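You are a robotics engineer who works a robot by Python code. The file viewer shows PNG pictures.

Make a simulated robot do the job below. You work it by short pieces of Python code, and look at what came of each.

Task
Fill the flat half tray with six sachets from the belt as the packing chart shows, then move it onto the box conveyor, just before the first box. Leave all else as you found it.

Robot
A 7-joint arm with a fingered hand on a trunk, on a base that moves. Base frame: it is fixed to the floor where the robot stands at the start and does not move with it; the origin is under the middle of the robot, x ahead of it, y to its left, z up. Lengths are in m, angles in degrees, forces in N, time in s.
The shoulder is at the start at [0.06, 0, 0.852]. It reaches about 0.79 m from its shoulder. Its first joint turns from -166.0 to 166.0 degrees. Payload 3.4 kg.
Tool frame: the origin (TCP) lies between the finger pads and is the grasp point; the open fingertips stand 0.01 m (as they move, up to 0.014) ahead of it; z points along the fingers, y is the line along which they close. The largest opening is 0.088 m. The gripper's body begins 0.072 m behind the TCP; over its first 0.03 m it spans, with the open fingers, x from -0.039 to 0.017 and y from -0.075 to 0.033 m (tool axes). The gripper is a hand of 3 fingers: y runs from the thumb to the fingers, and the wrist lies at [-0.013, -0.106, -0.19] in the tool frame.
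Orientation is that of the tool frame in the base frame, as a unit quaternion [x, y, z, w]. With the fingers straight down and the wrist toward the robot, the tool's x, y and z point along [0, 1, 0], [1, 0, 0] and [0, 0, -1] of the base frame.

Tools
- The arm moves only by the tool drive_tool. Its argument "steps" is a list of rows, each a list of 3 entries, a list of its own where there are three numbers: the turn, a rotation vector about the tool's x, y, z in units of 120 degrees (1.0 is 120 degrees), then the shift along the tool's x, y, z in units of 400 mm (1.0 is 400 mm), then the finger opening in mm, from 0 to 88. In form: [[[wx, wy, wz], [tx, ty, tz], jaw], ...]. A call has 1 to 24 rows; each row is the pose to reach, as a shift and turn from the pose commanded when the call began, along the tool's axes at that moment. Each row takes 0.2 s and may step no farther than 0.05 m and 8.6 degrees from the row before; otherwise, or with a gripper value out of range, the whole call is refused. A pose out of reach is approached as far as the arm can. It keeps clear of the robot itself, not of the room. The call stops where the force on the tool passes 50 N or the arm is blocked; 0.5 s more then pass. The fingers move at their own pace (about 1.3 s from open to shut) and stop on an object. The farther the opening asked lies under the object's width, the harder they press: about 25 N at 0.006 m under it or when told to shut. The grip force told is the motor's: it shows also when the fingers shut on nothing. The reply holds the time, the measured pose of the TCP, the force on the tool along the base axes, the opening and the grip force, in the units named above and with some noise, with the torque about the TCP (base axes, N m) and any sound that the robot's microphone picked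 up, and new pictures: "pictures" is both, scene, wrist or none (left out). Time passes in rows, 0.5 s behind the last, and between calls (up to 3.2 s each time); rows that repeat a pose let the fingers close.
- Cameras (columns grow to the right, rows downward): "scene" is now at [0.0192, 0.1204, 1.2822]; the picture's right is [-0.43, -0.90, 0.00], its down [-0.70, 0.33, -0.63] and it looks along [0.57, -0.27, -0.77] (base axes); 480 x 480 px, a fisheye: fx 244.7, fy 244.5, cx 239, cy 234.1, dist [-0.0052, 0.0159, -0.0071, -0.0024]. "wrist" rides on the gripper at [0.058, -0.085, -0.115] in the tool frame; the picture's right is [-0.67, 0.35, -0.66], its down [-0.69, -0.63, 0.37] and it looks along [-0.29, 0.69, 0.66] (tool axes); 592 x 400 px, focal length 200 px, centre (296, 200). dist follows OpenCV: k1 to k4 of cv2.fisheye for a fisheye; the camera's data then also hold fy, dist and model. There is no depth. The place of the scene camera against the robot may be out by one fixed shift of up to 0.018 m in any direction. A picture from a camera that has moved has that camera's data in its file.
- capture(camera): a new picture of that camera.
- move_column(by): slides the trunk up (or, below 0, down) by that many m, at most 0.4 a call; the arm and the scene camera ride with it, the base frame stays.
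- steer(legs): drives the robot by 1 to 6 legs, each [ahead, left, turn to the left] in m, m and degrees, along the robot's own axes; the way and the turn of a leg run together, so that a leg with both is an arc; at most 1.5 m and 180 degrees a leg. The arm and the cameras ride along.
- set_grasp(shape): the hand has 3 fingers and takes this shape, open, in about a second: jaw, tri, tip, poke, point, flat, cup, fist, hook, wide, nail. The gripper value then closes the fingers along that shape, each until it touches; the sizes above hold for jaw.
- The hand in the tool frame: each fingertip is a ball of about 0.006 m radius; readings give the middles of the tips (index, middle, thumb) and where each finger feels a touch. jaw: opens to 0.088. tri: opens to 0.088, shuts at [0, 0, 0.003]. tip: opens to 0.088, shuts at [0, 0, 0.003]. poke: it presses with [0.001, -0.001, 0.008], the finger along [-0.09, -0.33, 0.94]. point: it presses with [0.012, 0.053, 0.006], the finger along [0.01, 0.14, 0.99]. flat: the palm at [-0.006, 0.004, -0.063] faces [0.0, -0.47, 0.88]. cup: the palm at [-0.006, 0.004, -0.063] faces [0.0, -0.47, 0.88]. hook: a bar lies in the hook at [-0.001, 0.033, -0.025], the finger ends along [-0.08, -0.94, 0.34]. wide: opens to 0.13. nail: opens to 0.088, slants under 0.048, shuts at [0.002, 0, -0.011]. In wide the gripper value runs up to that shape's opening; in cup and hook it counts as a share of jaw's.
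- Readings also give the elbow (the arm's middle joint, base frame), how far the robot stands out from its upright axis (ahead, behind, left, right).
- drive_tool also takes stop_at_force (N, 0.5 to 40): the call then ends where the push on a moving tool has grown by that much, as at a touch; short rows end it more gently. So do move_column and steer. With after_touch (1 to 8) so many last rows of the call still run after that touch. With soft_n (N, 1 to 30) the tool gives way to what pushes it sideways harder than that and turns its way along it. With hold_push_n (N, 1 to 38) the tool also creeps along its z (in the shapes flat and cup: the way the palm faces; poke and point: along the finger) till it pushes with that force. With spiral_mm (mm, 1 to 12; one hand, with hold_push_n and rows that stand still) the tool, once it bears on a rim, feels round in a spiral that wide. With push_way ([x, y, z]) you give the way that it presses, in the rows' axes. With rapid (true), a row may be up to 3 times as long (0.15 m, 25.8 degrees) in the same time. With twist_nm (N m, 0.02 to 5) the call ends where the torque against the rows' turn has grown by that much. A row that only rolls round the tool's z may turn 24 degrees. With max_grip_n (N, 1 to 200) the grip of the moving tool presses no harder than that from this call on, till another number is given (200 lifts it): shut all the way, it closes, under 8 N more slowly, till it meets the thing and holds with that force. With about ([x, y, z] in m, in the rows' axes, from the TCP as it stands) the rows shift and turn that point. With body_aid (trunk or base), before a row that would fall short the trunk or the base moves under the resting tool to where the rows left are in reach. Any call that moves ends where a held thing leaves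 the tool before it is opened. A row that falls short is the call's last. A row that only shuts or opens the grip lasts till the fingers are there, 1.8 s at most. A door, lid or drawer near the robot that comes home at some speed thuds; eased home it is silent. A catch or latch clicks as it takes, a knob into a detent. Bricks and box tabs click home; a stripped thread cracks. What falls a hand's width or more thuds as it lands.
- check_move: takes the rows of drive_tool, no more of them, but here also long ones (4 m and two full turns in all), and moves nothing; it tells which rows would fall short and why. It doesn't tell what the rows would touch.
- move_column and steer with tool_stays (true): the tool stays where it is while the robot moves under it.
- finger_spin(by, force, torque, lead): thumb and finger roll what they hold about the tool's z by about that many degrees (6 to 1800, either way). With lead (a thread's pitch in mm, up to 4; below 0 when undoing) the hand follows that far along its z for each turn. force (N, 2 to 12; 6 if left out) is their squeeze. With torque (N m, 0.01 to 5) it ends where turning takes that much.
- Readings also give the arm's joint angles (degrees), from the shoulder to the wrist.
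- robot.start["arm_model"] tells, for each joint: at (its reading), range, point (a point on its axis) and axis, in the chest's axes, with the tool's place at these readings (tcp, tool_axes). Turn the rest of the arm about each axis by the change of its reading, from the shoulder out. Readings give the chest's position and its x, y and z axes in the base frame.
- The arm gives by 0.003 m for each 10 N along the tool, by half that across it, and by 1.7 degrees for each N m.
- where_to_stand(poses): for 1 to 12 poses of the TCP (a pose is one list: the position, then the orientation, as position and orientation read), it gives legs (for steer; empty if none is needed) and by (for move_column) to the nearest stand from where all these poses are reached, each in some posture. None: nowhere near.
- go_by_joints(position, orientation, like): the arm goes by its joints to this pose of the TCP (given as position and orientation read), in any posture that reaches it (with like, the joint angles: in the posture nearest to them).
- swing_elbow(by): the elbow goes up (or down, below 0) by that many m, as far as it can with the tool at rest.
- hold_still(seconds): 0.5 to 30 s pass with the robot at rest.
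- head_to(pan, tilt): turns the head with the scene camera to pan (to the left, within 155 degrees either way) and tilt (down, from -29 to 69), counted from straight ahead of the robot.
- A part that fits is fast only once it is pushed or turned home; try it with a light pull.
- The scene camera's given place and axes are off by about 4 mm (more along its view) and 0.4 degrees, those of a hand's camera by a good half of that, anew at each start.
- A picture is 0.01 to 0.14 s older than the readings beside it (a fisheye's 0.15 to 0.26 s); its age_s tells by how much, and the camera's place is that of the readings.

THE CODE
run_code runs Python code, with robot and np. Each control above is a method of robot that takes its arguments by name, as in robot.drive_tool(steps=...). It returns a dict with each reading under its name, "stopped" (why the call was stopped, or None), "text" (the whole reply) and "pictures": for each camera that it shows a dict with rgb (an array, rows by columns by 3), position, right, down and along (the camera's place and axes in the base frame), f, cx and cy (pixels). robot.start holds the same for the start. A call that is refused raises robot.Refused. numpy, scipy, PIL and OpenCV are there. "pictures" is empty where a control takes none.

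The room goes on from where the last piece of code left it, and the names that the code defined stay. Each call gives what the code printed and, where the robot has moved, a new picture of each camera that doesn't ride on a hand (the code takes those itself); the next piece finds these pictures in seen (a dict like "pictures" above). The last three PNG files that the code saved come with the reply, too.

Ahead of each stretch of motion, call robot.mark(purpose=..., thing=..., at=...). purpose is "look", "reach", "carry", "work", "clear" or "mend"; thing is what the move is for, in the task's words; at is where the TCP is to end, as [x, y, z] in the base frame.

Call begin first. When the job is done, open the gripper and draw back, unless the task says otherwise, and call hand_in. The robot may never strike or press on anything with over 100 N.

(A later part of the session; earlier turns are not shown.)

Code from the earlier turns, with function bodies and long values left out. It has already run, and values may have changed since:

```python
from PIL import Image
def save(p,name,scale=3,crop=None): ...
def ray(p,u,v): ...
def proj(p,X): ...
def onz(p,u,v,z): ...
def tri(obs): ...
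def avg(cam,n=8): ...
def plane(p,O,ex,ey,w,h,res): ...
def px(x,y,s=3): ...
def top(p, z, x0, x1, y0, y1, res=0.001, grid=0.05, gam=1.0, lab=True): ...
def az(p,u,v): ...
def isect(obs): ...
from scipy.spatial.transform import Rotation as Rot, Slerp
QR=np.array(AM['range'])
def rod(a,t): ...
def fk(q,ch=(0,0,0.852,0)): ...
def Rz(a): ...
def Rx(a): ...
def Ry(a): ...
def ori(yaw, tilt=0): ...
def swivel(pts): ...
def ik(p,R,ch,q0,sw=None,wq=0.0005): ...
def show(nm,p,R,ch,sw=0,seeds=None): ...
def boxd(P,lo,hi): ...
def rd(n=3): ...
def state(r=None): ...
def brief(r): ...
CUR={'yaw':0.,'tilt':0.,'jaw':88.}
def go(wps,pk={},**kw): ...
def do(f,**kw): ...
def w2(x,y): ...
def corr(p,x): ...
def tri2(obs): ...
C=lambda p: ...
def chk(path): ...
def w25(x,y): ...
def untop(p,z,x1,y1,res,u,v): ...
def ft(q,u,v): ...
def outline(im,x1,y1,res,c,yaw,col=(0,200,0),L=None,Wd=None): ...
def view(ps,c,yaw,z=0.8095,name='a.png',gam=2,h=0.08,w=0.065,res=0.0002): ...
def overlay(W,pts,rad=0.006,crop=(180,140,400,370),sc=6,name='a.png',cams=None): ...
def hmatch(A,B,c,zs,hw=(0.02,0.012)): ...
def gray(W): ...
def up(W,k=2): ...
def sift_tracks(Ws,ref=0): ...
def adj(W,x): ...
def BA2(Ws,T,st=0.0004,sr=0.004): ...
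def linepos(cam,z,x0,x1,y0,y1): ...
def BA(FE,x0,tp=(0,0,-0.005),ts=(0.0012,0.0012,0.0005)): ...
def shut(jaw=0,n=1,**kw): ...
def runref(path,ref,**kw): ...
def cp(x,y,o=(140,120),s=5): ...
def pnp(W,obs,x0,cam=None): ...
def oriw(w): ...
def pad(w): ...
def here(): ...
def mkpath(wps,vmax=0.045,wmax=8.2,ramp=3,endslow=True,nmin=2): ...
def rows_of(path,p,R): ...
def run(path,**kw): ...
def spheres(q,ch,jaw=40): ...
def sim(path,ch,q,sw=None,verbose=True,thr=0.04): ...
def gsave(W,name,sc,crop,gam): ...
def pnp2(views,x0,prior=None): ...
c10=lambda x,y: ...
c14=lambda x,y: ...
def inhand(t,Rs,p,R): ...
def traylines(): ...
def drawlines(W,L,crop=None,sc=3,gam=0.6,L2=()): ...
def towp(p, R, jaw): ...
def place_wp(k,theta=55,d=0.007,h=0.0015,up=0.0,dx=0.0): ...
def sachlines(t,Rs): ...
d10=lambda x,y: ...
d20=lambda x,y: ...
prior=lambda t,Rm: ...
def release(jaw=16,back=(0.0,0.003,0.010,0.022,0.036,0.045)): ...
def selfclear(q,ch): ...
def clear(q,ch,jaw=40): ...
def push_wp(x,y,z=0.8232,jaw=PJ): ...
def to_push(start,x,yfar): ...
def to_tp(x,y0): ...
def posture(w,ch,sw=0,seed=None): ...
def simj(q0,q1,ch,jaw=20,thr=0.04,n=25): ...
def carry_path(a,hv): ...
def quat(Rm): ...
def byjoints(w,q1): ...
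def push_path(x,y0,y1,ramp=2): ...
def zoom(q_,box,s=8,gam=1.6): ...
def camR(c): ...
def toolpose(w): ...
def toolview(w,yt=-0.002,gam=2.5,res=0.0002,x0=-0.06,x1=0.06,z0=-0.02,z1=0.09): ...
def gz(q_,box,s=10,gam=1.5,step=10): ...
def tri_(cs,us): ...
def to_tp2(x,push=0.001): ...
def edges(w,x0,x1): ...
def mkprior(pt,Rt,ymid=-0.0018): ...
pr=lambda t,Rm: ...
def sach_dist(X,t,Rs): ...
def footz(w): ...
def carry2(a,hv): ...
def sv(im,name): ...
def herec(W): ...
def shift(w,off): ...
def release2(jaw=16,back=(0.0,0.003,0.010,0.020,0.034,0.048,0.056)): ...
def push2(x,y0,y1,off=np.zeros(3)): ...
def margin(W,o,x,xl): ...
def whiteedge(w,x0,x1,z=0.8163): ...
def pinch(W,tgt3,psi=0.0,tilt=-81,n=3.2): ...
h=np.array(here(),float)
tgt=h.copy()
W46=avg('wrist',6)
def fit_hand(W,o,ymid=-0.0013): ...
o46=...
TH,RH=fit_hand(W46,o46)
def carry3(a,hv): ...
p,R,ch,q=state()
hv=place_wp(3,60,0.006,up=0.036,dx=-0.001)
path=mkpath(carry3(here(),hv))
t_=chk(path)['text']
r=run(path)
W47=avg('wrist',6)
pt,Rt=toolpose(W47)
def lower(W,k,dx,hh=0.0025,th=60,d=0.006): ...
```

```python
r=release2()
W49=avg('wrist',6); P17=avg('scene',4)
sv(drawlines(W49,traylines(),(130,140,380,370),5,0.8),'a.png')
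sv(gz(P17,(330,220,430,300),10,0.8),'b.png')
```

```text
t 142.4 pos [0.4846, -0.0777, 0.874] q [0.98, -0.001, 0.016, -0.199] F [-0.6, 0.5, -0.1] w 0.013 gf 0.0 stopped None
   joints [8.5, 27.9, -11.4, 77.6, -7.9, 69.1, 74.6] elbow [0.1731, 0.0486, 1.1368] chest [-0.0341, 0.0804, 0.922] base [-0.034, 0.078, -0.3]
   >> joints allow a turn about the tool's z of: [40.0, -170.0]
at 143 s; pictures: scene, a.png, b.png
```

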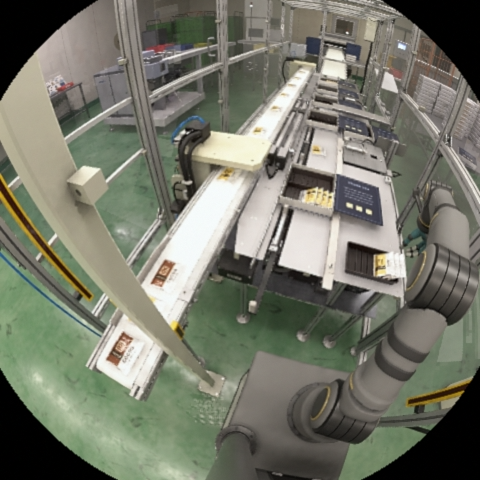

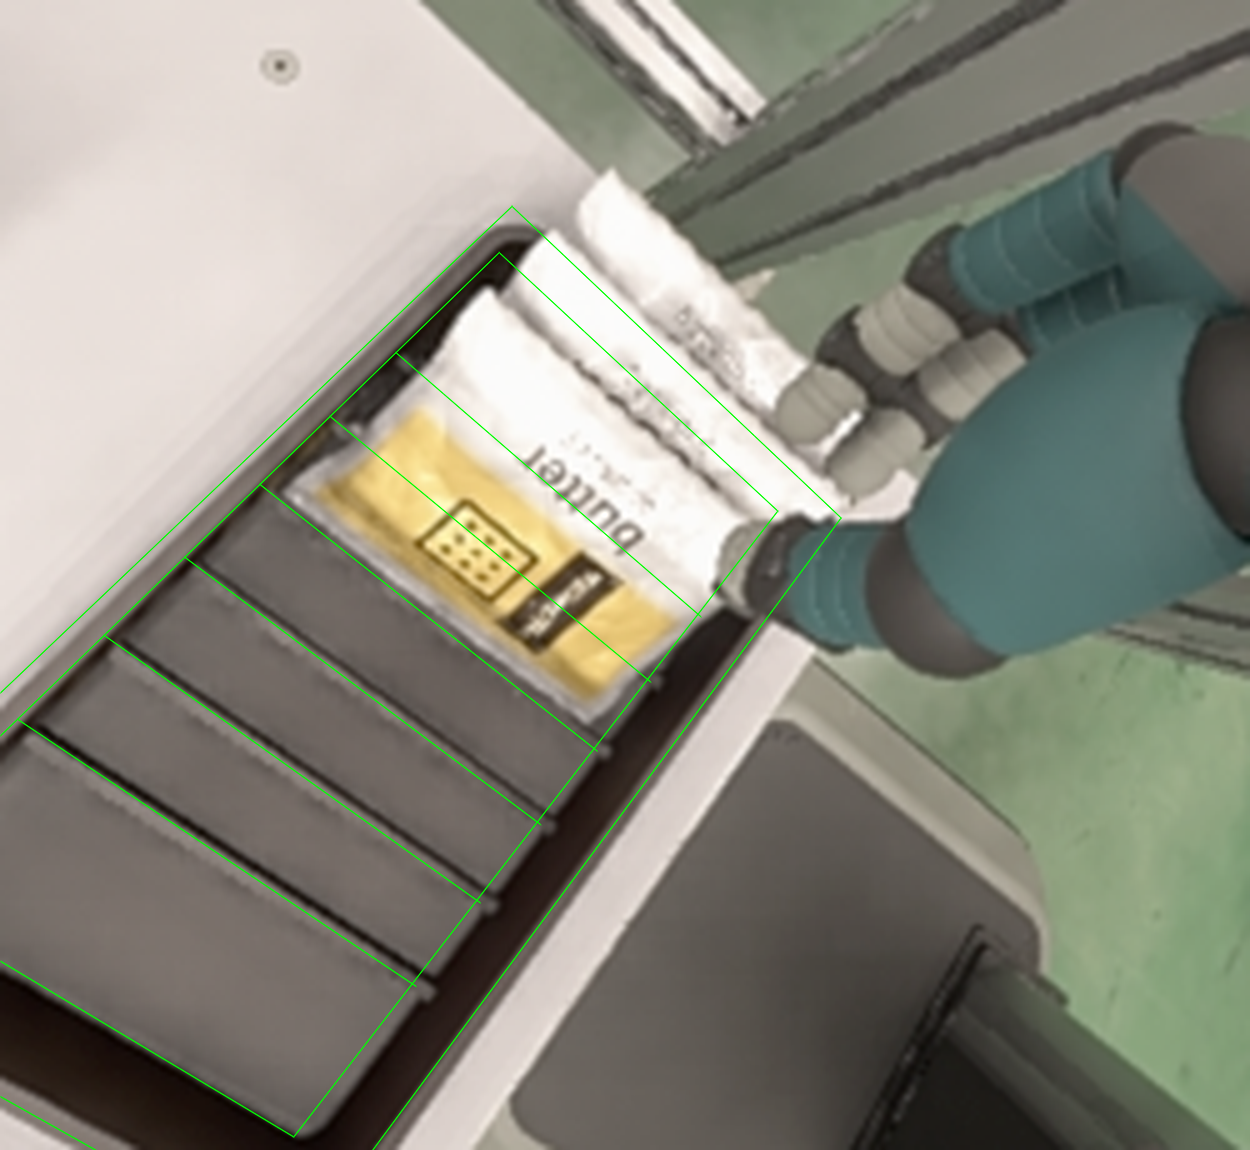

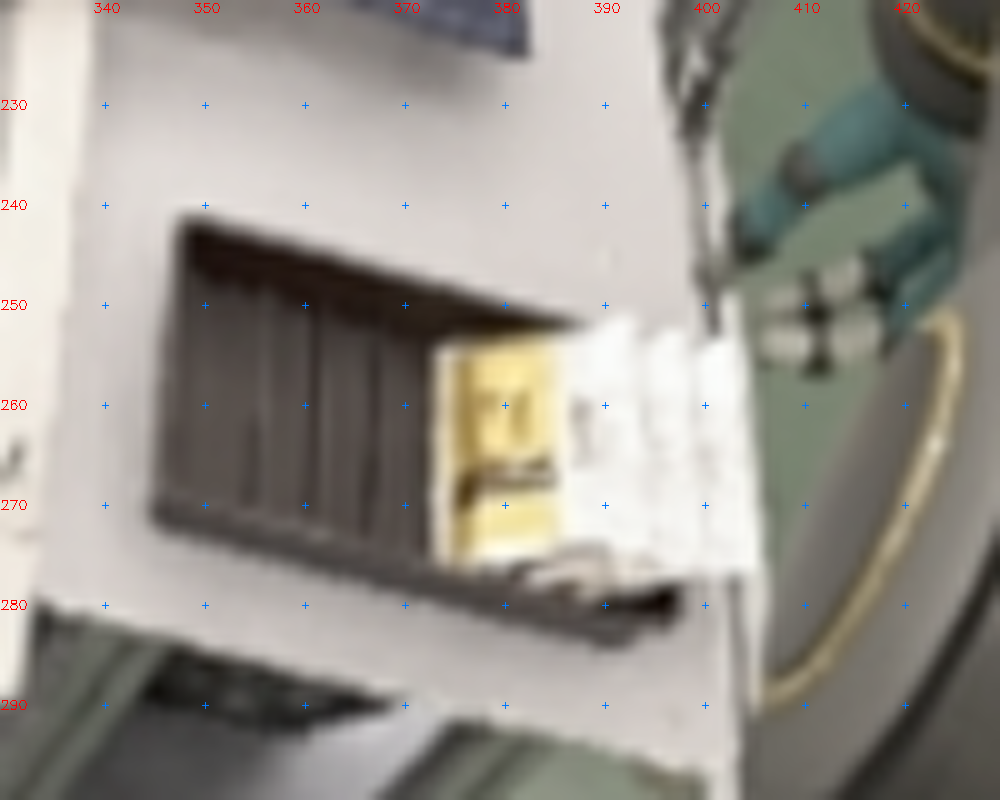

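```python
print(QR)
ch2=(0.15,0.08,0.9215,0.0)
def cage(x,y=0.539,z=0.8165,tilt=0,jaw=106,yaw=180): return [x,y,z,yaw,tilt,jaw,0]
for x in (0.233,0.118,0.002):
  for sw in (0,20,40,55):
    try:
        w=cage(x,z=0.87); q1=posture(w,ch2,sw,seed=[-60,30,20,90,-20,60,-60.])
    except AssertionError as e: print(x,sw,'no',e); continue
    print('x',x,'sw',sw,q1.round())
    pa=mkpath([w,cage(x,z=0.84),cage(x)]); pb=mkpath([cage(x),cage(0.462)],vmax=0.025)
    sim(np.vstack([pa,pb]),ch2,q1,thr=0.035)
```

```text
[[-164.  164.]
 [ -84.  118.]
 [-147.  147.]
 [   2.  147.]
 [-164.  164.]
 [-115.  115.]
 [-172.  172.]]
x 0.233 sw 0 [ -75.   36.   -0.   70.   36.   86. -112.]
 rows 15 bad 3 qend [ -52.   74.    2.   14.   30.  110. -120.] qmin [ -75.   36.   -3.   14.   30.   80. -122.] qmax [ -52.   74.    2.   75.   36.  111. -112.] maxstep [ 3.  8.  2. 14.  2.  6.  2.] elbow [0.37 0.29 0.96]
  near: {'belt': (-0.006, 'tip')}
x 0.233 sw 20 [ -55.   39.   31.   70.   18.   81. -102.]
 rows 15 bad 3 qend [ -49.   75.   28.   14.    6.  109. -118.] qmin [ -55.   39.   24.   14.    6.   74. -118.] qmax [ -49.   75.   31.   75.   18.  110. -102.] maxstep [ 1.  7.  2. 14.  2.  7.  2.] elbow [0.37 0.29 0.96]
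  near: {'belt': (-0.006, 'tip')}
x 0.233 sw 40 [-42.  48.  56.  70.  -1.  80. -92.]
 rows 15 bad 3 qend [ -47.   76.   48.   14.  -14.  109. -115.] qmin [ -49.   48.   47.   14.  -14.   73. -115.] qmax [-39.  76.  56.  75.  -1. 110. -92.] maxstep [ 4.  6.  1. 14.  2.  7.  3.] elbow [0.37 0.29 0.96]
  near: {'belt': (-0.006, 'tip')}
x 0.233 sw 55 [-37.  56.  71.  70. -15.  81. -84.]
 rows 15 bad 3 qend [ -46.   78.   61.   14.  -26.  110. -114.] qmin [ -48.   56.   61.   14.  -26.   75. -114.] qmax [-34.  78.  71.  75. -15. 111. -84.] maxstep [ 5.  4.  1. 14.  2.  7.  4.] elbow [0.37 0.29 0.96]
  near: {'belt': (-0.006, 'tip')}
x 0.118 sw 0 [ -88.   32.   -0.   76.   38.   76. -103.]
 rows 19 bad 3 qend [ -53.   74.   -1.   14.   32.  110. -121.] qmin [ -88.   32.   -6.   14.   32.   70. -123.] qmax [ -53.   74.    0.   81.   39.  111. -103.] maxstep [ 3.  8.  2. 15.  2.  6.  3.] elbow [0.37 0.29 0.96]
  near: {'belt': (-0.006, 'tip'), 'mast': (0.014, 'elbow')}
x 0.118 sw 20 [-65.  36.  34.  77.  19.  71. -92.]
 rows 19 bad 3 qend [ -49.   75.   27.   14.    6.  109. -118.] qmin [ -65.   36.   24.   14.    6.   64. -118.] qmax [-49.  75.  34.  81.  19. 110. -92.] maxstep [ 2.  8.  2. 15.  2.  7.  2.] elbow [0.37 0.29 0.96]
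  near: {'belt': (-0.006, 'tip')}
x 0.118 sw 40 [-51.  46.  60.  77.  -2.  69. -80.]
 rows 19 bad 3 qend [ -47.   76.   50.   14.  -15.  109. -115.] qmin [ -52.   46.   48.   14.  -15.   62. -115.] qmax [-39.  76.  60.  81.  -2. 110. -80.] maxstep [ 4.  6.  1. 15.  2.  7.  3.] elbow [0.37 0.29 0.96]
  near: {'belt': (-0.006, 'tip')}
x 0.118 sw 55 [-46.  55.  74.  77. -17.  71. -71.]
 rows 19 bad 3 qend [ -46.   78.   63.   14.  -28.  110. -114.] qmin [ -48.   55.   63.   14.  -28.   64. -114.] qmax [-34.  78.  74.  81. -17. 111. -71.] maxstep [ 6.  4.  2. 15.  2.  7.  5.] elbow [0.37 0.29 0.96]
  near: {'belt': (-0.006, 'tip')}
x 0.002 sw 0 [-102.   35.   -0.   72.   39.   69.  -91.]
 rows 24 bad 3 qend [ -53.   74.   -3.   14.   34.  110. -121.] qmin [-102.   35.   -9.   14.   34.   63. -124.] qmax [-53.  74.   1.  81.  41. 111. -91.] maxstep [ 3.  8.  2. 15.  2.  6.  3.] elbow [0.37 0.29 0.96]
  near: {'post': (-0.016, 'fore'), 'postbox': (0.016, 'fore'), 'belt': (-0.006, 'tip'), 'mast': (-0.026, 'elbow')}
x 0.002 sw 20 [-82.  38.  32.  72.  18.  64. -80.]
 rows 24 bad 3 qend [ -49.   75.   26.   14.    8.  109. -118.] qmin [ -82.   38.   22.   14.    8.   57. -118.] qmax [-49.  75.  32.  81.  20. 110. -80.] maxstep [ 3.  8.  2. 15.  2.  7.  3.] elbow [0.37 0.29 0.96]
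  near: {'post': (0.004, 'fore'), 'belt': (-0.006, 'tip'), 'mast': (0.023, 'elbow')}
x 0.002 sw 40 [-68.  47.  57.  72.  -4.  63. -68.]
 rows 24 bad 3 qend [ -47.   77.   50.   14.  -15.  109. -115.] qmin [ -68.   47.   49.   14.  -15.   56. -115.] qmax [-38.  77.  58.  81.  -4. 110. -68.] maxstep [ 4.  5.  1. 15.  2.  7.  3.] elbow [0.37 0.29 0.96]
  near: {'post': (0.006, 'cam'), 'belt': (-0.006, 'tip')}
x 0.002 sw 55 [-63.  56.  72.  72. -21.  65. -60.]
 rows 24 bad 3 qend [ -46.   78.   65.   14.  -30.  110. -113.] qmin [ -63.   56.   65.   14.  -30.   58. -113.] qmax [-33.  78.  73.  81. -21. 111. -60.] maxstep [ 5.  3.  1. 15.  2.  7.  5.] elbow [0.37 0.29 0.96]
  near: {'post': (0.006, 'cam'), 'belt': (-0.006, 'tip')}
at 143 s; pictures: none, as the robot has not moved
```

```python
def tipz(jaw): return float(np.interp(jaw,[60,88,106,130],[0.003,0.002,-0.002,-0.011]))
def slide_wp(fx,y,pitch,jaw=60,zf=0.8178,psi=-90):
    w=[0,0,0,180-psi,-pitch,jaw,psi]; R_=oriw(w); t=np.array([fx,y,zf])-R_@[-0.002,jaw/2000+0.0062,tipz(jaw)]; w[:3]=t; return w
print(np.round(slide_wp(0.176,0.541,12),3),oriw(slide_wp(0.176,0.541,12)).round(2))
for x,jaw,p0,sws in ((0.233,60,14,(0,15,30)),(0.118,60,14,(15,30,45)),(0.118,106,0,(15,30)),(0.002,106,0,(30,40,50))):
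  for sw in sws:
    fx=x-0.0575
    w=slide_wp(fx,0.541,p0,jaw,0.875); q1=posture(w,ch2,sw,seed=[-60,30,20,90,20,60,-90.])
    print('x',x,'jaw',jaw,'sw',sw,q1.round())
    pa=mkpath([w,slide_wp(fx,0.541,p0,jaw,0.84),slide_wp(fx,0.541,p0,jaw)])
    n=int((0.402-fx)/0.02)+2; fs=np.linspace(fx,0.402,n); pb=np.array([slide_wp(f,0.541,np.interp(f,[max(fx,0.12),0.402],[p0,22]),jaw) for f in fs])
    q2=sim(np.vstack([pa,pb]),ch2,q1,thr=0.035)
x=0.455
for sw in (0,15,30):
    w=push_wp(x,0.565,0.875); q3=posture(w,ch2,sw); print('push sw',sw,q3.round()); simj(np.array([-50,40,25,70,5,65,-110.]),q3,ch2,60)
    pa=np.vstack([mkpath([w,push_wp(x,0.585,0.853),push_wp(x,0.59,0.835),push_wp(x,0.59)],vmax=0.02),mkpath([push_wp(x,0.59),push_wp(x,0.511)],vmax=0.011)])
    q2=sim(pa,ch2,q3,thr=0.035)
    pb=mkpath([push_wp(x,0.511),push_wp(x,0.513,0.839),[x,0.488,0.866,-8,-30,50,0],[x,0.425,0.868,-52,-56,40,0],[x,0.401,0.838,-82,-77,34,0],[x,0.408,0.8195,-90,-83,34,0],[x,0.449,0.8168,-90,-81,34,0]])
    q3=sim(pb,ch2,q2,thr=0.035)
    pc=mkpath(carry3([x,0.449,0.8368,-90,-81,0,0],place_wp(4,60,0.006,up=0.036))+[place_wp(4,60,0.006)]); sim(pc,ch2,q3,thr=0.035)
```

```text
[  0.211   0.539   0.828 270.    -12.     60.    -90.   ] [[-0.   -0.98  0.21]
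 [-1.    0.    0.  ]
 [-0.   -0.21 -0.98]]
x 0.233 jaw 60 sw 0 [ -83.   31.   -0.   71.   23.   82. -101.]
 rows 16 bad 0 qend [ -65.   50.   -7.   48.   18.   89. -121.] qmin [ -83.   31.   -7.   48.   18.   73. -121.] qmax [ -65.   50.    0.   77.   24.   89. -101.] maxstep [2. 3. 1. 5. 1. 4. 2.] elbow [0.31 0.28 1.06]
  near: {'belt': (0.0, 'tip'), 'mast': (0.028, 'elbow')}
x 0.233 jaw 60 sw 15 [-66.  33.  26.  71.   9.  80. -93.]
 rows 16 bad 0 qend [ -54.   51.   18.   48.    0.   88. -114.] qmin [ -66.   33.   18.   48.    0.   71. -114.] qmax [-54.  51.  26.  77.   9.  88. -93.] maxstep [1. 3. 1. 5. 1. 4. 2.] elbow [0.33 0.27 1.06]
  near: {'belt': (0.0, 'tip')}
x 0.233 jaw 60 sw 30 [-54.  39.  48.  71.  -5.  79. -85.]
 rows 16 bad 0 qend [ -46.   55.   38.   48.  -16.   89. -108.] qmin [ -54.   39.   38.   48.  -16.   71. -108.] qmax [-45.  55.  48.  77.  -5.  89. -85.] maxstep [1. 2. 1. 5. 1. 4. 2.] elbow [0.36 0.26 1.05]
  near: {'belt': (0.0, 'tip')}
x 0.118 jaw 60 sw 15 [-80.  33.  26.  71.   9.  74. -80.]
 rows 22 bad 0 qend [ -55.   51.   16.   48.    1.   88. -114.] qmin [ -80.   33.   16.   48.    1.   65. -114.] qmax [-55.  51.  26.  79.  10.  88. -80.] maxstep [2. 3. 1. 5. 1. 4. 2.] elbow [0.33 0.27 1.06]
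  near: {'post': (0.032, 'fore'), 'belt': (0.0, 'tip'), 'mast': (0.024, 'elbow')}
x 0.118 jaw 60 sw 30 [-68.  39.  48.  71.  -6.  74. -72.]
 rows 22 bad 0 qend [ -46.   55.   38.   48.  -16.   89. -108.] qmin [ -68.   39.   38.   48.  -16.   65. -108.] qmax [-45.  55.  48.  79.  -6.  89. -72.] maxstep [3. 2. 1. 5. 1. 4. 2.] elbow [0.35 0.26 1.05]
  near: {'belt': (0.0, 'tip')}
x 0.118 jaw 60 sw 45 [-60.  47.  65.  71. -21.  76. -64.]
 rows 22 bad 0 qend [ -40.   60.   56.   48.  -31.   91. -102.] qmin [ -60.   47.   56.   48.  -31.   68. -102.] qmax [-38.  60.  65.  79. -21.  91. -64.] maxstep [3. 2. 1. 5. 1. 4. 3.] elbow [0.37 0.25 1.03]
  near: {'belt': (0.0, 'tip')}
x 0.118 jaw 106 sw 15 [-70.  34.  26.  76.  24.  73. -95.]
 rows 22 bad 0 qend [ -56.   56.   11.   39.    4.   93. -117.] qmin [ -70.   34.   11.   39.    4.   65. -117.] qmax [-56.  56.  26.  81.  24.  93. -95.] maxstep [2. 3. 1. 6. 1. 4. 2.] elbow [0.34 0.28 1.04]
  near: {'belt': (-0.005, 'tip')}
x 0.118 jaw 106 sw 30 [-57.  40.  48.  76.   9.  70. -86.]
 rows 22 bad 0 qend [ -49.   58.   32.   39.  -13.   93. -112.] qmin [ -57.   40.   32.   39.  -13.   63. -112.] qmax [-47.  58.  48.  81.   9.  93. -86.] maxstep [2. 3. 1. 6. 1. 4. 2.] elbow [0.35 0.27 1.04]
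  near: {'belt': (-0.005, 'tip')}
x 0.002 jaw 106 sw 30 [-74.  42.  46.  72.   7.  63. -74.]
 rows 27 bad 0 qend [ -49.   58.   31.   39.  -12.   93. -112.] qmin [ -74.   42.   31.   39.  -12.   56. -112.] qmax [-47.  58.  46.  81.   8.  93. -74.] maxstep [3. 3. 1. 6. 2. 4. 2.] elbow [0.35 0.27 1.04]
  near: {'post': (0.006, 'cam'), 'belt': (-0.005, 'tip')}
x 0.002 jaw 106 sw 40 [-68.  47.  58.  72.  -4.  63. -68.]
 rows 27 bad 0 qend [ -45.   60.   44.   39.  -23.   94. -109.] qmin [ -68.   47.   44.   39.  -23.   56. -109.] qmax [-41.  60.  58.  81.  -4.  94. -68.] maxstep [3. 2. 1. 6. 2. 4. 2.] elbow [0.36 0.27 1.03]
  near: {'post': (0.006, 'cam'), 'belt': (-0.005, 'tip')}
x 0.002 jaw 106 sw 50 [-64.  52.  68.  72. -15.  64. -63.]
 rows 27 bad 0 qend [ -42.   63.   55.   39.  -33.   96. -106.] qmin [ -64.   52.   55.   39.  -33.   57. -106.] qmax [-37.  63.  68.  81. -15.  96. -63.] maxstep [3. 2. 1. 6. 2. 4. 3.] elbow [0.37 0.26 1.02]
  near: {'post': (0.006, 'cam'), 'belt': (-0.005, 'tip')}
push sw 0 [-70.  20.  -0.  99. -51.  33. 108.]
 joints [ -50.   40.   25.   70.    5.   65. -110.] -> [-70.  20.  -0.  99. -51.  33. 108.] near {'belt': (-0.006, 'tip'), 'guide': (-0.001, 'pip'), 'rail_far': (0.004, 'tip')}
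  tcp [[0.38, 0.57, 0.83], [0.4, 0.55, 0.83], [0.41, 0.53, 0.82], [0.42, 0.53, 0.83], [0.43, 0.54, 0.84], [0.44, 0.55, 0.85], [0.46, 0.57, 0.88]]
 rows 16 bad 0 qend [-75.  16.  -9. 115. -67.  23. 126.] qmin [-75.  16.  -9.  94. -67.  23. 108.] qmax [-70.  29.  -0. 115. -51.  33. 126.] maxstep [1. 3. 1. 3. 2. 1. 3.] elbow [0.24 0.18 1.16]
  near: {'belt': (0.001, 'tip'), 'rail_far': (0.0, 'thumb')}
 rows 18 bad 0 qend [-76.  14. -38. 130.  85.  39.  61.] qmin [-79.  -7. -42. 114. -67.  21.  54.] qmax [-69.  16.  -7. 137.  86.  42. 136.] maxstep [ 4.  8.  8.  4. 20. 10. 17.] elbow [0.25 0.16 1.17]
  near: {'belt': (0.0, 'tip'), 'table': (0.02, 'pip'), 'sideguide': (0.013, 'pip')}
 rows 16 bad 0 qend [-32.  -8. -50. 134. -26.  48.  90.] qmin [-78. -20. -51. 124. -28.  38.  61.] qmax [-32.  14. -38. 134.  85.  67.  90.] maxstep [ 5.  7.  2.  4. 12.  7. 10.] elbow [0.21 0.05 1.18]
  near: {'belt': (0.022, 'tip'), 'tray': (-0.006, 'tip')}
push sw 15 [-39.  24.  38.  99. -69.  42. 117.]
 joints [ -50.   40.   25.   70.    5.   65. -110.] -> [-39.  24.  38.  99. -69.  42. 117.] near {'belt': (-0.006, 'tip'), 'guide': (0.001, 'tip'), 'rail_far': (0.004, 'tip')}
  tcp [[0.38, 0.57, 0.83], [0.4, 0.54, 0.83], [0.41, 0.52, 0.83], [0.43, 0.52, 0.83], [0.44, 0.53, 0.84], [0.45, 0.55, 0.85], [0.46, 0.57, 0.88]]
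 rows 16 bad 0 qend [-37.  18.  33. 115. -80.  32. 132.] qmin [-45.  18.  33.  94. -80.  32. 117.] qmax [-37.  33.  38. 115. -69.  43. 132.] maxstep [2. 3. 1. 3. 2. 1. 2.] elbow [0.29 0.16 1.16]
  near: {'belt': (0.001, 'tip'), 'rail_far': (0.0, 'thumb')}
 rows 18 bad 0 qend [-35.  11.   6. 130.  78.  32.  63.] qmin [-37.  -7.   3. 114. -80.  22.  55.] qmax [-28.  18.  35. 137.  80.  37. 136.] maxstep [ 3.  6.  5.  4. 17.  5. 13.] elbow [0.28 0.13 1.17]
  near: {'belt': (0.0, 'tip'), 'table': (0.02, 'pip'), 'sideguide': (0.013, 'pip')}
 rows 16 bad 0 qend [  1.  -5. -18. 134. -20.  47.  84.] qmin [-35. -12. -21. 124. -20.  32.  63.] qmax [  1.  11.   6. 134.  78.  68.  84.] maxstep [ 4.  6.  4.  4.  9.  6. 11.] elbow [0.22 0.07 1.18]
  near: {'belt': (0.022, 'tip'), 'tray': (-0.006, 'tip')}
push sw 30 [-22.  33.  61.  99. -82.  52. 120.]
 joints [ -50.   40.   25.   70.    5.   65. -110.] -> [-22.  33.  61.  99. -82.  52. 120.] near {'belt': (-0.006, 'tip'), 'guide': (0.001, 'tip'), 'rail_far': (0.004, 'tip')}
  tcp [[0.38, 0.57, 0.83], [0.4, 0.53, 0.82], [0.41, 0.51, 0.82], [0.42, 0.51, 0.82], [0.43, 0.52, 0.83], [0.45, 0.54, 0.84], [0.46, 0.57, 0.87]]
 rows 16 bad 0 qend [-15.  27.  59. 115. -90.  43. 134.] qmin [-30.  27.  55.  94. -91.  43. 120.] qmax [-15.  42.  61. 115. -82.  54. 134.] maxstep [2. 3. 2. 3. 2. 1. 2.] elbow [0.33 0.14 1.15]
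  near: {'belt': (0.001, 'tip'), 'rail_far': (0.0, 'thumb')}
 rows 18 bad 0 qend [-14.  12.  28. 130.  74.  28.  65.] qmin [-15.  -8.  26. 114. -90.  23.  56.] qmax [  8.  27.  71. 137.  78.  43. 141.] maxstep [ 5.  7.  8.  4. 16.  5. 11.] elbow [0.29 0.12 1.17]
  near: {'belt': (0.0, 'tip'), 'table': (0.02, 'pip'), 'sideguide': (0.013, 'pip')}
 rows 16 bad 0 qend [ 22.  -5.   2. 134. -17.  46.  82.] qmin [-14. -12.  -2. 124. -17.  28.  65.] qmax [ 22.  12.  28. 134.  74.  69.  82.] maxstep [ 4.  6.  4.  4.  9.  7. 10.] elbow [0.22 0.08 1.18]
  near: {'belt': (0.022, 'tip'), 'tray': (-0.006, 'tip')}
at 143 s; pictures: none, as the robot has not moved
```

```python
robot.mark(purpose='reach',thing='cocoa sachet',at=[0.211,0.539,0.829])
r=do(robot.steer,legs=[[0.174,0.001,0.3]])
p,R,ch,q=state(); print(ch)
P18=avg('scene',6)
im=top(C(P18),0.8153,-0.08,0.40,0.40,0.66,0.0005,0.02,gam=1.5)
for c_ in ((0.233,0.541),(0.118,0.539),(0.002,0.539)): im=outline(im,0.40,0.66,0.0005,np.array(c_),0)
sv(im,'a.png')
w=slide_wp(0.176,0.541,14,60,0.875)
for sw in (10,20):
    q1=posture(w,ch,sw,seed=[-60,30,20,90,20,60,-90.]); simj(q,q1,ch)
```

```text
t 144.4 pos [0.6546, -0.0758, 0.8737] q [0.98, -0.001, 0.016, -0.199] F [0.4, 0.1, -0.3] w 0.013 gf 0.0 stopped None
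   joints [8.6, 27.9, -11.4, 77.5, -7.9, 69.2, 74.6] elbow [0.3449, 0.0492, 1.1366] chest [0.1343, 0.0804, 0.9216] base [0.1339, 0.0796, 0.1]
(0.1343, 0.0804, 0.9216, np.float64(-0.08594360481195855))
 joints [  9.  28. -11.  78.  -8.  69.  75.] -> [-70.  33.  18.  70.  14.  81. -98.] near {}
  tcp [[0.65, -0.08, 0.87], [0.66, 0.08, 0.87], [0.62, 0.22, 0.87], [0.55, 0.34, 0.87], [0.46, 0.43, 0.88], [0.35, 0.5, 0.88], [0.21, 0.54, 0.89]]
 joints [  9.  28. -11.  78.  -8.  69.  75.] -> [-60.  35.  34.  70.   4.  80. -92.] near {}
  tcp [[0.65, -0.08, 0.87], [0.66, 0.08, 0.87], [0.62, 0.22, 0.86], [0.55, 0.34, 0.87], [0.46, 0.43, 0.87], [0.34, 0.5, 0.88], [0.21, 0.54, 0.89]]
at 144 s; pictures: scene, a.png
```

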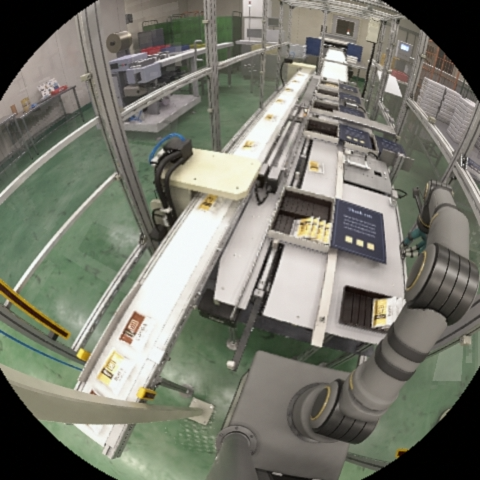

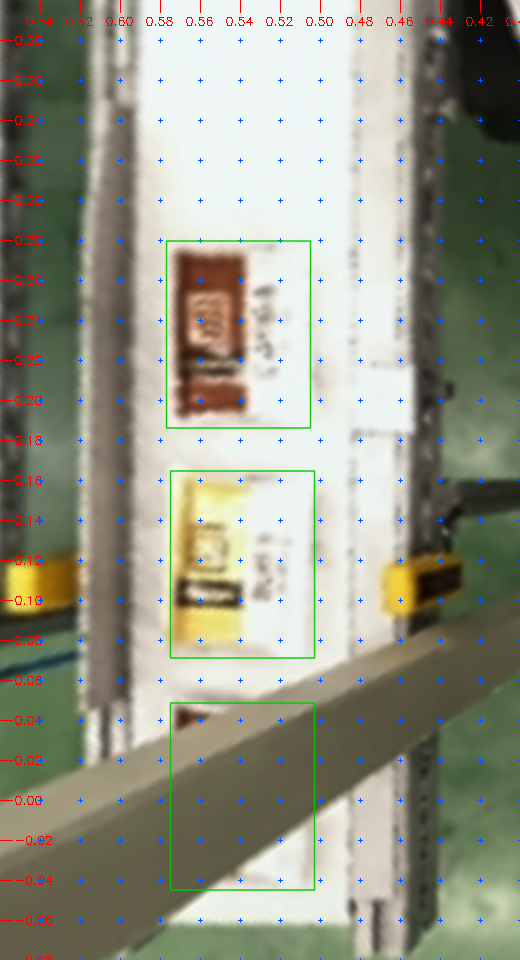

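```python
w=slide_wp(0.176,0.541,14,60,0.872); q1=posture(w,ch,17,seed=[-60,30,20,90,20,60,-90.]); simj(q,q1,ch)
r=byjoints(w,q1); CUR['jaw']=16
W50=avg('wrist',6)
Image.fromarray(W50['rgb']).resize((1184,800),Image.BICUBIC).save('b.png')
im=top(C(W50),0.8153,0.05,0.30,0.45,0.62,0.00025,0.01,gam=2)
for c_ in ((0.233,0.541),(0.118,0.539)): im=outline(im,0.30,0.62,0.00025,np.array(c_),0)
sv(im,'a.png'); print(toolpose(W50)[0])
```

```text
joints [  9.  28. -11.  78.  -8.  69.  75.] -> [-63.  34.  29.  70.   7.  80. -94.] near {}
  tcp [[0.65, -0.08, 0.87], [0.66, 0.08, 0.87], [0.62, 0.22, 0.86], [0.55, 0.34, 0.87], [0.46, 0.43, 0.87], [0.35, 0.5, 0.87], [0.21, 0.54, 0.88]]
t 147.6 pos [0.2098, 0.5403, 0.8832] q [0.702, -0.701, 0.088, -0.088] F [1.0, -0.5, 1.2] w 0.013 gf 0.1 stopped None
   joints [-61.0, 34.9, 31.9, 70.5, 5.3, 79.8, -93.0] elbow [0.2636, 0.2388, 1.1207] chest [0.1346, 0.0808, 0.9231] base [0.1338, 0.0796, 0.1]
[0.2105 0.5405 0.8836]
at 148 s; pictures: scene, b.png, a.png
```

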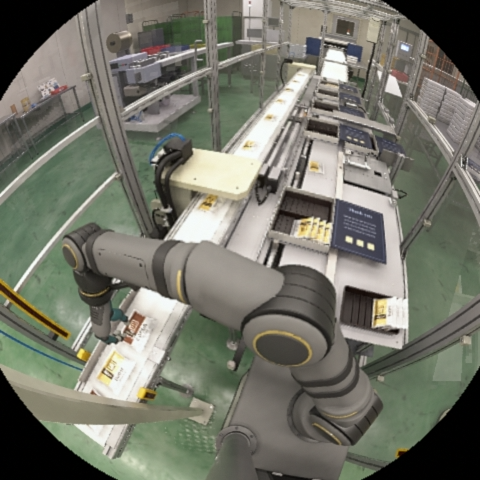

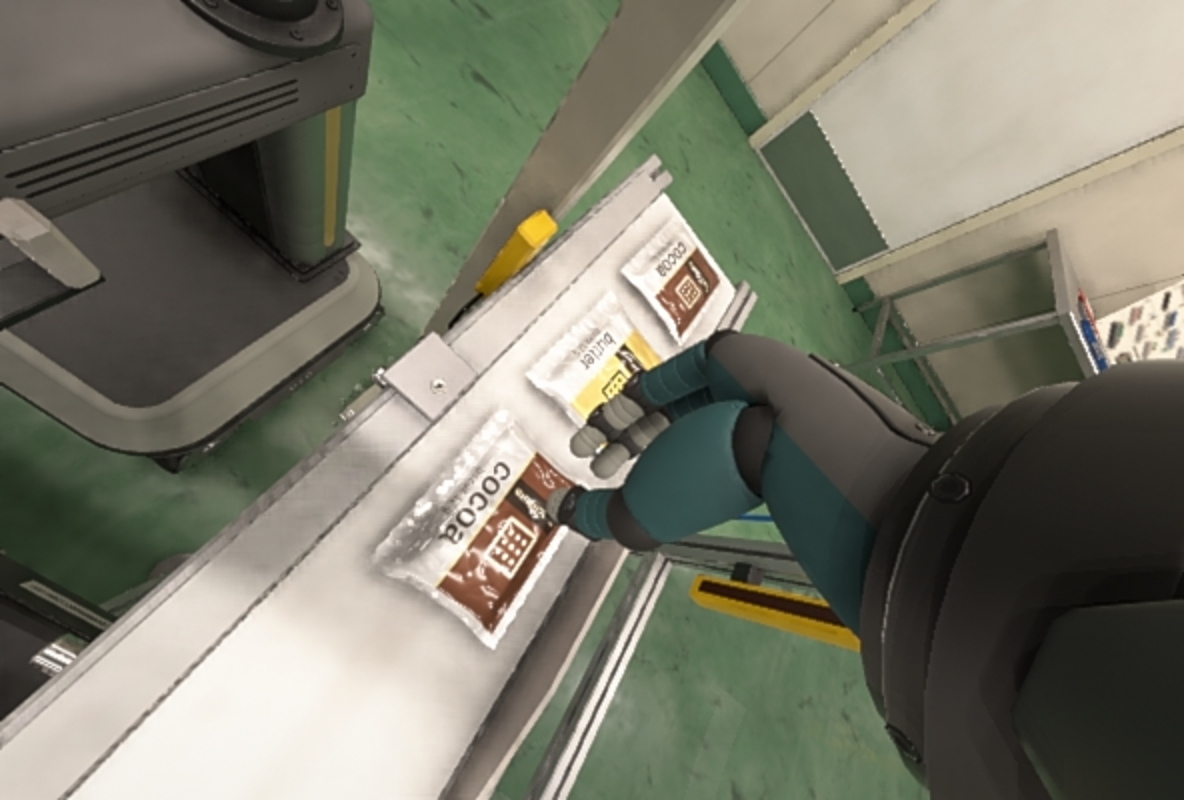

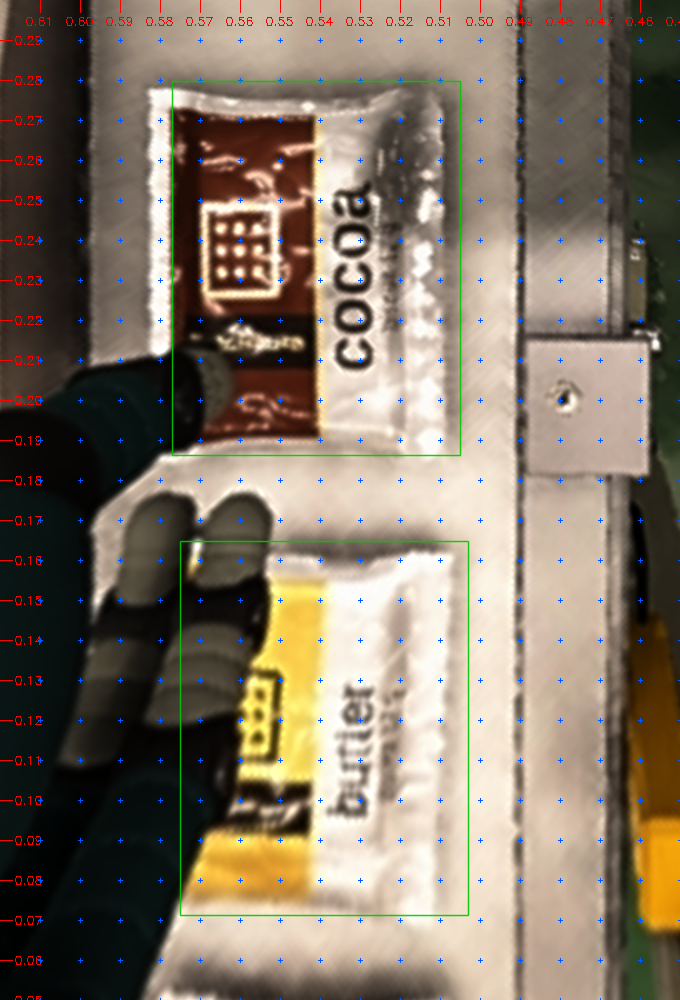

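```python
def slide_path(fx,y,p0,jaw,off,fend=0.437,p1=27,zf=0.818,vmax=0.022,y1=None):
    h=np.array(here(),float); S=lambda f,pt_,z=zf,yy=y: shift(slide_wp(f,yy,pt_,jaw,z),off)
    h[3:]=S(fx,p0)[3:]; h[5]=jaw
    a=mkpath([h,S(fx,p0,0.845),S(fx,p0,0.828),S(fx,p0)],vmax=0.012,ramp=2)
    fs=mkpath([[fx,0,0,0,0,0],[fend,0,0,0,0,0]],vmax=vmax,ramp=4)[:,0]
    b=np.array([S(f,np.interp(f,[max(fx+0.02,0.14),fend],[p0,p1]),zf,np.interp(f,[fx,fend],[y,y if y1 is None else y1])) for f in fs])
    return a,b
h,off=herec(W50); a,b=slide_path(0.1765,0.546,14,60,off); path=np.vstack([a,b]); print(len(a),len(b),off)
p,R,ch,q=state(); sim(path,ch,q,thr=0.03)
t_=chk(path)['text']; assert 'every row' in t_ and len(path)<=24
robot.mark(purpose='work',thing='cocoa sachet',at=[float(v) for v in path[-1][:3]])
r=run(path); print(r['fingertips'])
W51=avg('wrist',6)
Image.fromarray(W51['rgb']).resize((1184,800),Image.BICUBIC).save('b.png')
im=top(C(W51),0.8153,0.40,0.58,0.45,0.62,0.00025,0.01,gam=2)
sv(outline(im,0.58,0.62,0.00025,np.array((0.49,0.546)),0),'a.png'); print(toolpose(W51)[0])
```

```text
6 15 [-0.0007 -0.0002 -0.0004]
 rows 21 bad 0 qend [ -53.   60.   20.   33.   -9.   94. -116.] qmin [ -61.   35.   20.   33.   -9.   72. -116.] qmax [-53.  60.  32.  75.   5.  94. -93.] maxstep [1. 3. 1. 5. 1. 2. 2.] elbow [0.33 0.28 1.03]
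  near: {'belt': (0.0, 'tip')}
check: every row is in reach
fingertips at the last pose, as now bent (base frame): [[0.457, 0.537, 0.826], [0.457, 0.551, 0.826], [0.482, 0.542, 0.84]]
t 152.4 pos [0.4678, 0.5415, 0.8364] q [0.689, -0.688, 0.16, -0.162] F [-1.2, -0.2, 0.7] w 0.0581 gf 0.2 stopped None
   joints [-51.9, 59.2, 22.4, 34.3, -9.4, 93.1, -115.7] elbow [0.334, 0.2747, 1.0275] chest [0.1349, 0.0809, 0.9231] base [0.1338, 0.0796, 0.1]
   >> touch: [[0.0084, 0.0374, 0.0083], [-0.0054, 0.0347, 0.0102], -]
   >> joints allow a turn about the tool's z of: [110.0, 0.0]
[[0.0046, 0.0361, 0.0029], [-0.009, 0.0362, 0.0027], [-0.0003, -0.0377, 0.0029]]
[0.4673 0.5424 0.8361]
at 152 s; pictures: scene, b.png, a.png
```

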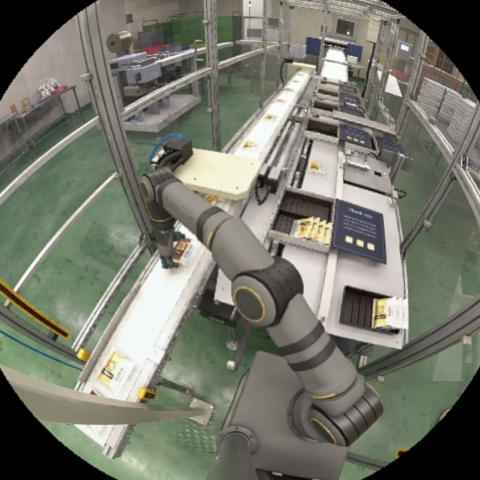

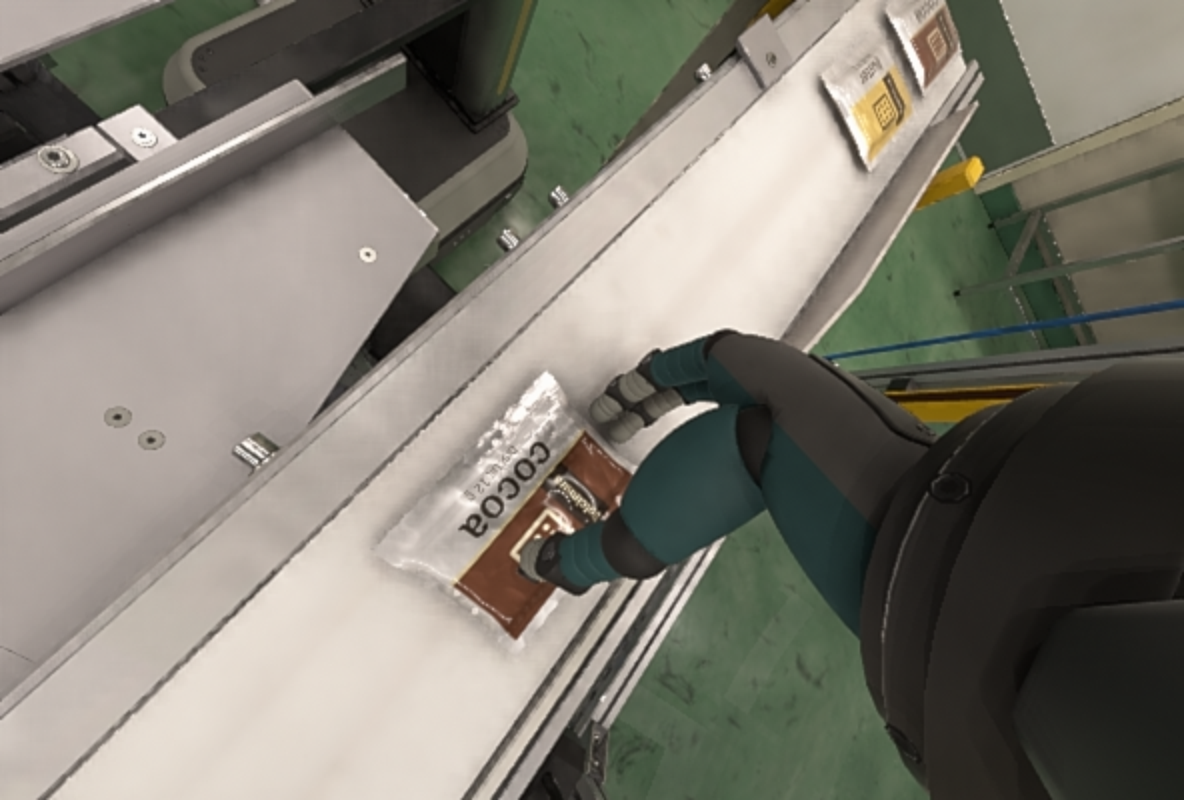

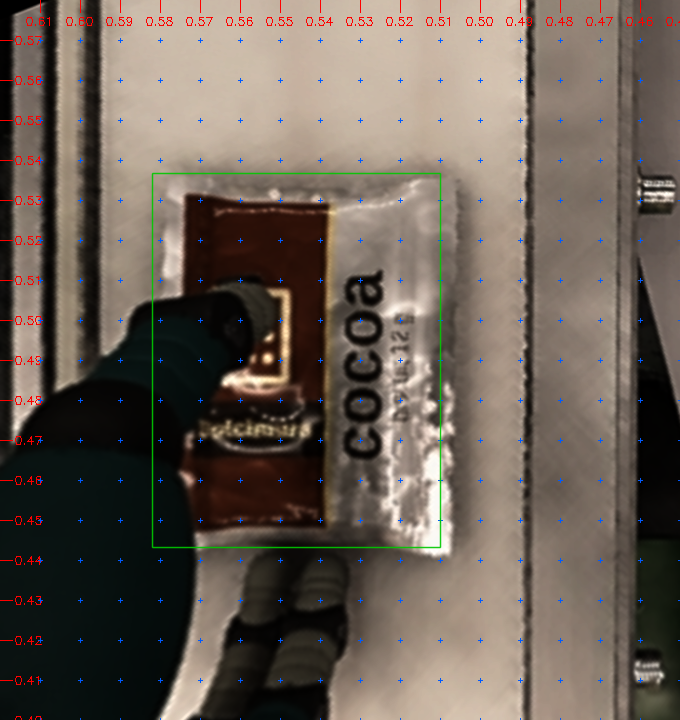

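```python
def turn_path(x):
    h=np.array(here(),float); e=np.array(push_wp(x,0.568,0.862))
    m=lambda s,p3: np.r_[p3,h[3:]+(e[3:]-h[3:])*s]
    return mkpath([h,m(0.02,h[:3]+[-0.003,0,0.022]),m(0.16,[h[0],0.54,0.876]),m(0.6,[x-0.005,0.55,0.874]),e],wmax=8.5,ramp=2)
p,R,ch,q=state(); path=turn_path(0.489); print(len(path)); q2=sim(path,ch,q,thr=0.03); print(np.round(path[:5],3))
x=0.489
pa=np.vstack([mkpath([path[-1],push_wp(x,0.585,0.85),push_wp(x,0.59,0.835),push_wp(x,0.59)],vmax=0.02),mkpath([push_wp(x,0.59),push_wp(x,0.511)],vmax=0.011)])
q2=sim(pa,ch,q2,thr=0.035)
pb=mkpath([push_wp(x,0.511),push_wp(x,0.513,0.839),[x,0.488,0.866,-8,-30,50,0],[x,0.425,0.868,-52,-56,40,0],[x,0.401,0.838,-82,-77,34,0],[x,0.408,0.8195,-90,-83,34,0],[x,0.449,0.8168,-90,-81,34,0]])
q3=sim(pb,ch,q2,thr=0.035)
pc=mkpath(carry3([x,0.449,0.8368,-90,-81,0,0],place_wp(4,60,0.006,up=0.036))+[place_wp(4,60,0.006)]); sim(pc,ch,q3,thr=0.035)
if len(path)<=24: print(chk(path)['text'])
```

```text
23
 rows 23 bad 0 qend [-16.  45.  67.  93.  89. -55. -64.] qmin [ -52.   24.   22.   34.   -9.  -55. -116.] qmax [  0.  59.  68. 110.  89.  93. -64.] maxstep [ 6.  7.  9. 11.  7.  9.  6.] elbow [0.37 0.16 1.1 ]
  near: {'belt': (0.021, 'tip')}
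[[  0.465   0.542   0.858 265.183 -26.945  60.    -88.352]
 [  0.465   0.541   0.868 253.256 -26.809  60.    -84.273]
 [  0.466   0.54    0.874 241.32  -26.673  60.    -80.19 ]
 [  0.468   0.54    0.876 229.376 -26.537  60.    -76.105]
 [  0.469   0.54    0.876 217.423 -26.401  60.    -72.016]]
 rows 15 bad 0 qend [ -5.  39.  68. 110.  83. -47. -54.] qmin [-23.  39.  62.  89.  83. -56. -64.] qmax [ -5.  51.  68. 110.  89. -47. -54.] maxstep [2. 2. 2. 3. 2. 1. 2.] elbow [0.37 0.13 1.12]
  near: {'belt': (0.001, 'tip'), 'rail_far': (0.0, 'thumb')}
 rows 18 bad 0 qend [ 32.  61.  83. 121. 124. -26. -15.] qmin [ -5.  30.  68. 109.  83. -50. -56.] qmax [ 45.  65.  96. 128. 125. -26. -15.] maxstep [8. 7. 4. 4. 5. 3. 6.] elbow [ 0.41 -0.01  1.05]
  near: {'belt': (0.0, 'tip'), 'table': (0.02, 'pip'), 'sideguide': (0.013, 'pip')}
 rows 16 bad 0 qend [ 99.  62. 102. 131. 106. -87. -56.] qmin [ 32.  60.  83. 121. 106. -94. -60.] qmax [100.  73. 114. 131. 137. -26. -15.] maxstep [9. 3. 7. 4. 7. 7. 5.] elbow [ 0.19 -0.15  1.05]
  near: {'belt': (0.022, 'tip'), 'tray': (-0.006, 'tip')}
check: every row is in reach
fingertips at the last pose, as now bent (base frame): [[0.524, 0.578, 0.863], [0.525, 0.565, 0.857], [0.452, 0.565, 0.858]]
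every row is in reach
fingertips at the last pose, as now bent (base frame): [[0.524, 0.578, 0.863], [0.525, 0.565, 0.857], [0.452, 0.565, 0.858]]
at 152 s; pictures: scene
```

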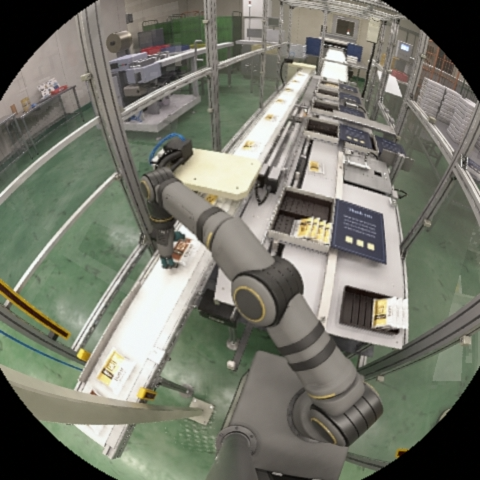

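```python
def lift_slide(x):
    h=np.array(here(),float); e=np.array(push_wp(x,0.568,0.862))
    m=lambda s,p3: np.r_[p3,h[3:]+(e[3:]-h[3:])*s]
    return mkpath([h,m(0.0,h[:3]+[-0.003,0,0.016]),m(0.08,[h[0],0.545,0.888])],wmax=8.5,ramp=2)
path=lift_slide(0.489); print(np.round(path,3)); q2=sim(path,ch,q,thr=0.03)
w=push_wp(0.489,0.566,0.868)
for sw in (5,13,20):
    q1=posture(w,ch,sw); simj(q2,q1,ch,60)
    print(np.round([fk(q2+(q1-q2)*t,ch)[0][2] for t in np.linspace(0,1,9)],3))
```

```text
[[  0.465   0.542   0.853 269.993 -27.     60.    -89.998]
 [  0.465   0.543   0.879 262.639 -26.916  60.    -87.482]
 [  0.467   0.544   0.887 253.514 -26.812  60.    -84.361]
 [  0.468   0.545   0.888 248.95  -26.76   60.    -82.8  ]]
 rows 4 bad 0 qend [ -47.   47.   24.   46.   -4.   83. -106.] qmin [ -53.   47.   22.   32.  -10.   83. -116.] qmax [ -47.   59.   24.   46.   -4.   96. -106.] maxstep [3. 5. 1. 8. 3. 7. 4.] elbow [0.33 0.25 1.08]
  near: {'belt': (0.017, 'tip')}
 joints [ -47.   47.   24.   46.   -4.   83. -106.] -> [-55.  25.  11.  94. -55.  32. 105.] near {'belt': (0.028, 'tip'), 'rail_far': (0.038, 'tip')}
  tcp [[0.47, 0.55, 0.89], [0.48, 0.53, 0.88], [0.48, 0.52, 0.87], [0.49, 0.53, 0.86], [0.49, 0.54, 0.86], [0.49, 0.55, 0.86], [0.49, 0.57, 0.87]]
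[0.888 0.879 0.873 0.867 0.862 0.86  0.86  0.863 0.868]
 joints [ -47.   47.   24.   46.   -4.   83. -106.] -> [-41.  27.  29.  94. -65.  37. 109.] near {'belt': (0.028, 'tip')}
  tcp [[0.47, 0.55, 0.89], [0.48, 0.52, 0.88], [0.49, 0.52, 0.87], [0.49, 0.52, 0.86], [0.5, 0.53, 0.86], [0.5, 0.55, 0.86], [0.49, 0.57, 0.87]]
[0.888 0.88  0.873 0.867 0.863 0.86  0.86  0.863 0.868]
 joints [ -47.   47.   24.   46.   -4.   83. -106.] -> [-32.  30.  41.  94. -72.  41. 112.] near {'belt': (0.024, 'tip')}
  tcp [[0.47, 0.55, 0.89], [0.48, 0.52, 0.88], [0.49, 0.51, 0.87], [0.5, 0.51, 0.86], [0.5, 0.52, 0.86], [0.5, 0.54, 0.86], [0.49, 0.57, 0.87]]
[0.888 0.878 0.87  0.864 0.859 0.856 0.857 0.861 0.868]
at 152 s; pictures: none, as the robot has not moved
```

```python
robot.mark(purpose='reach',thing='cocoa sachet',at=[0.489,0.59,0.823])
r=run(path)
p,R,ch,q=state(); w=push_wp(0.489,0.568,0.874); q1=posture(w,ch,12); simj(q,q1,ch,60)
r=byjoints(w,q1)
W52=avg('wrist',6)
im=top(C(W52),0.8153,0.41,0.57,0.43,0.63,0.0002,0.01,gam=2); sv(outline(im,0.57,0.63,0.0002,np.array([0.489,0.5425]),-0.8),'a.png')
print(linepos(C(W52),0.810,0.42,0.45,0.474,0.498),toolpose(W52)[0])
```

```text
t 153.8 pos [0.4678, 0.5454, 0.8867] q [-0.598, 0.766, -0.123, 0.2] F [-0.3, 0.6, -0.2] w 0.0597 gf 0.0 stopped None
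   joints [-46.8, 47.5, 24.3, 46.1, -4.2, 83.2, -105.9] elbow [0.3301, 0.2465, 1.0752] chest [0.135, 0.0808, 0.9231] base [0.1338, 0.0797, 0.1]
   >> joints allow a turn about the tool's z of: [80.0, -10.0]
 joints [ -47.   48.   24.   46.   -4.   83. -106.] -> [-43.  26.  27.  92. -62.  37. 108.] near {'belt': (0.032, 'tip')}
  tcp [[0.47, 0.54, 0.89], [0.48, 0.53, 0.88], [0.49, 0.52, 0.87], [0.49, 0.52, 0.87], [0.5, 0.53, 0.86], [0.5, 0.55, 0.87], [0.49, 0.57, 0.87]]
t 157.6 pos [0.4884, 0.5678, 0.8746] q [0.648, 0.732, 0.157, -0.139] F [-0.4, 1.1, -0.8] w 0.0597 gf 0.0 stopped None
   joints [-44.8, 25.7, 23.9, 92.6, -60.3, 35.6, 106.5] elbow [0.2847, 0.1866, 1.1427] chest [0.1348, 0.0807, 0.9227] base [0.1338, 0.0797, 0.1]
0.4846 [0.4895 0.5663 0.8746]
at 158 s; pictures: scene, a.png
```

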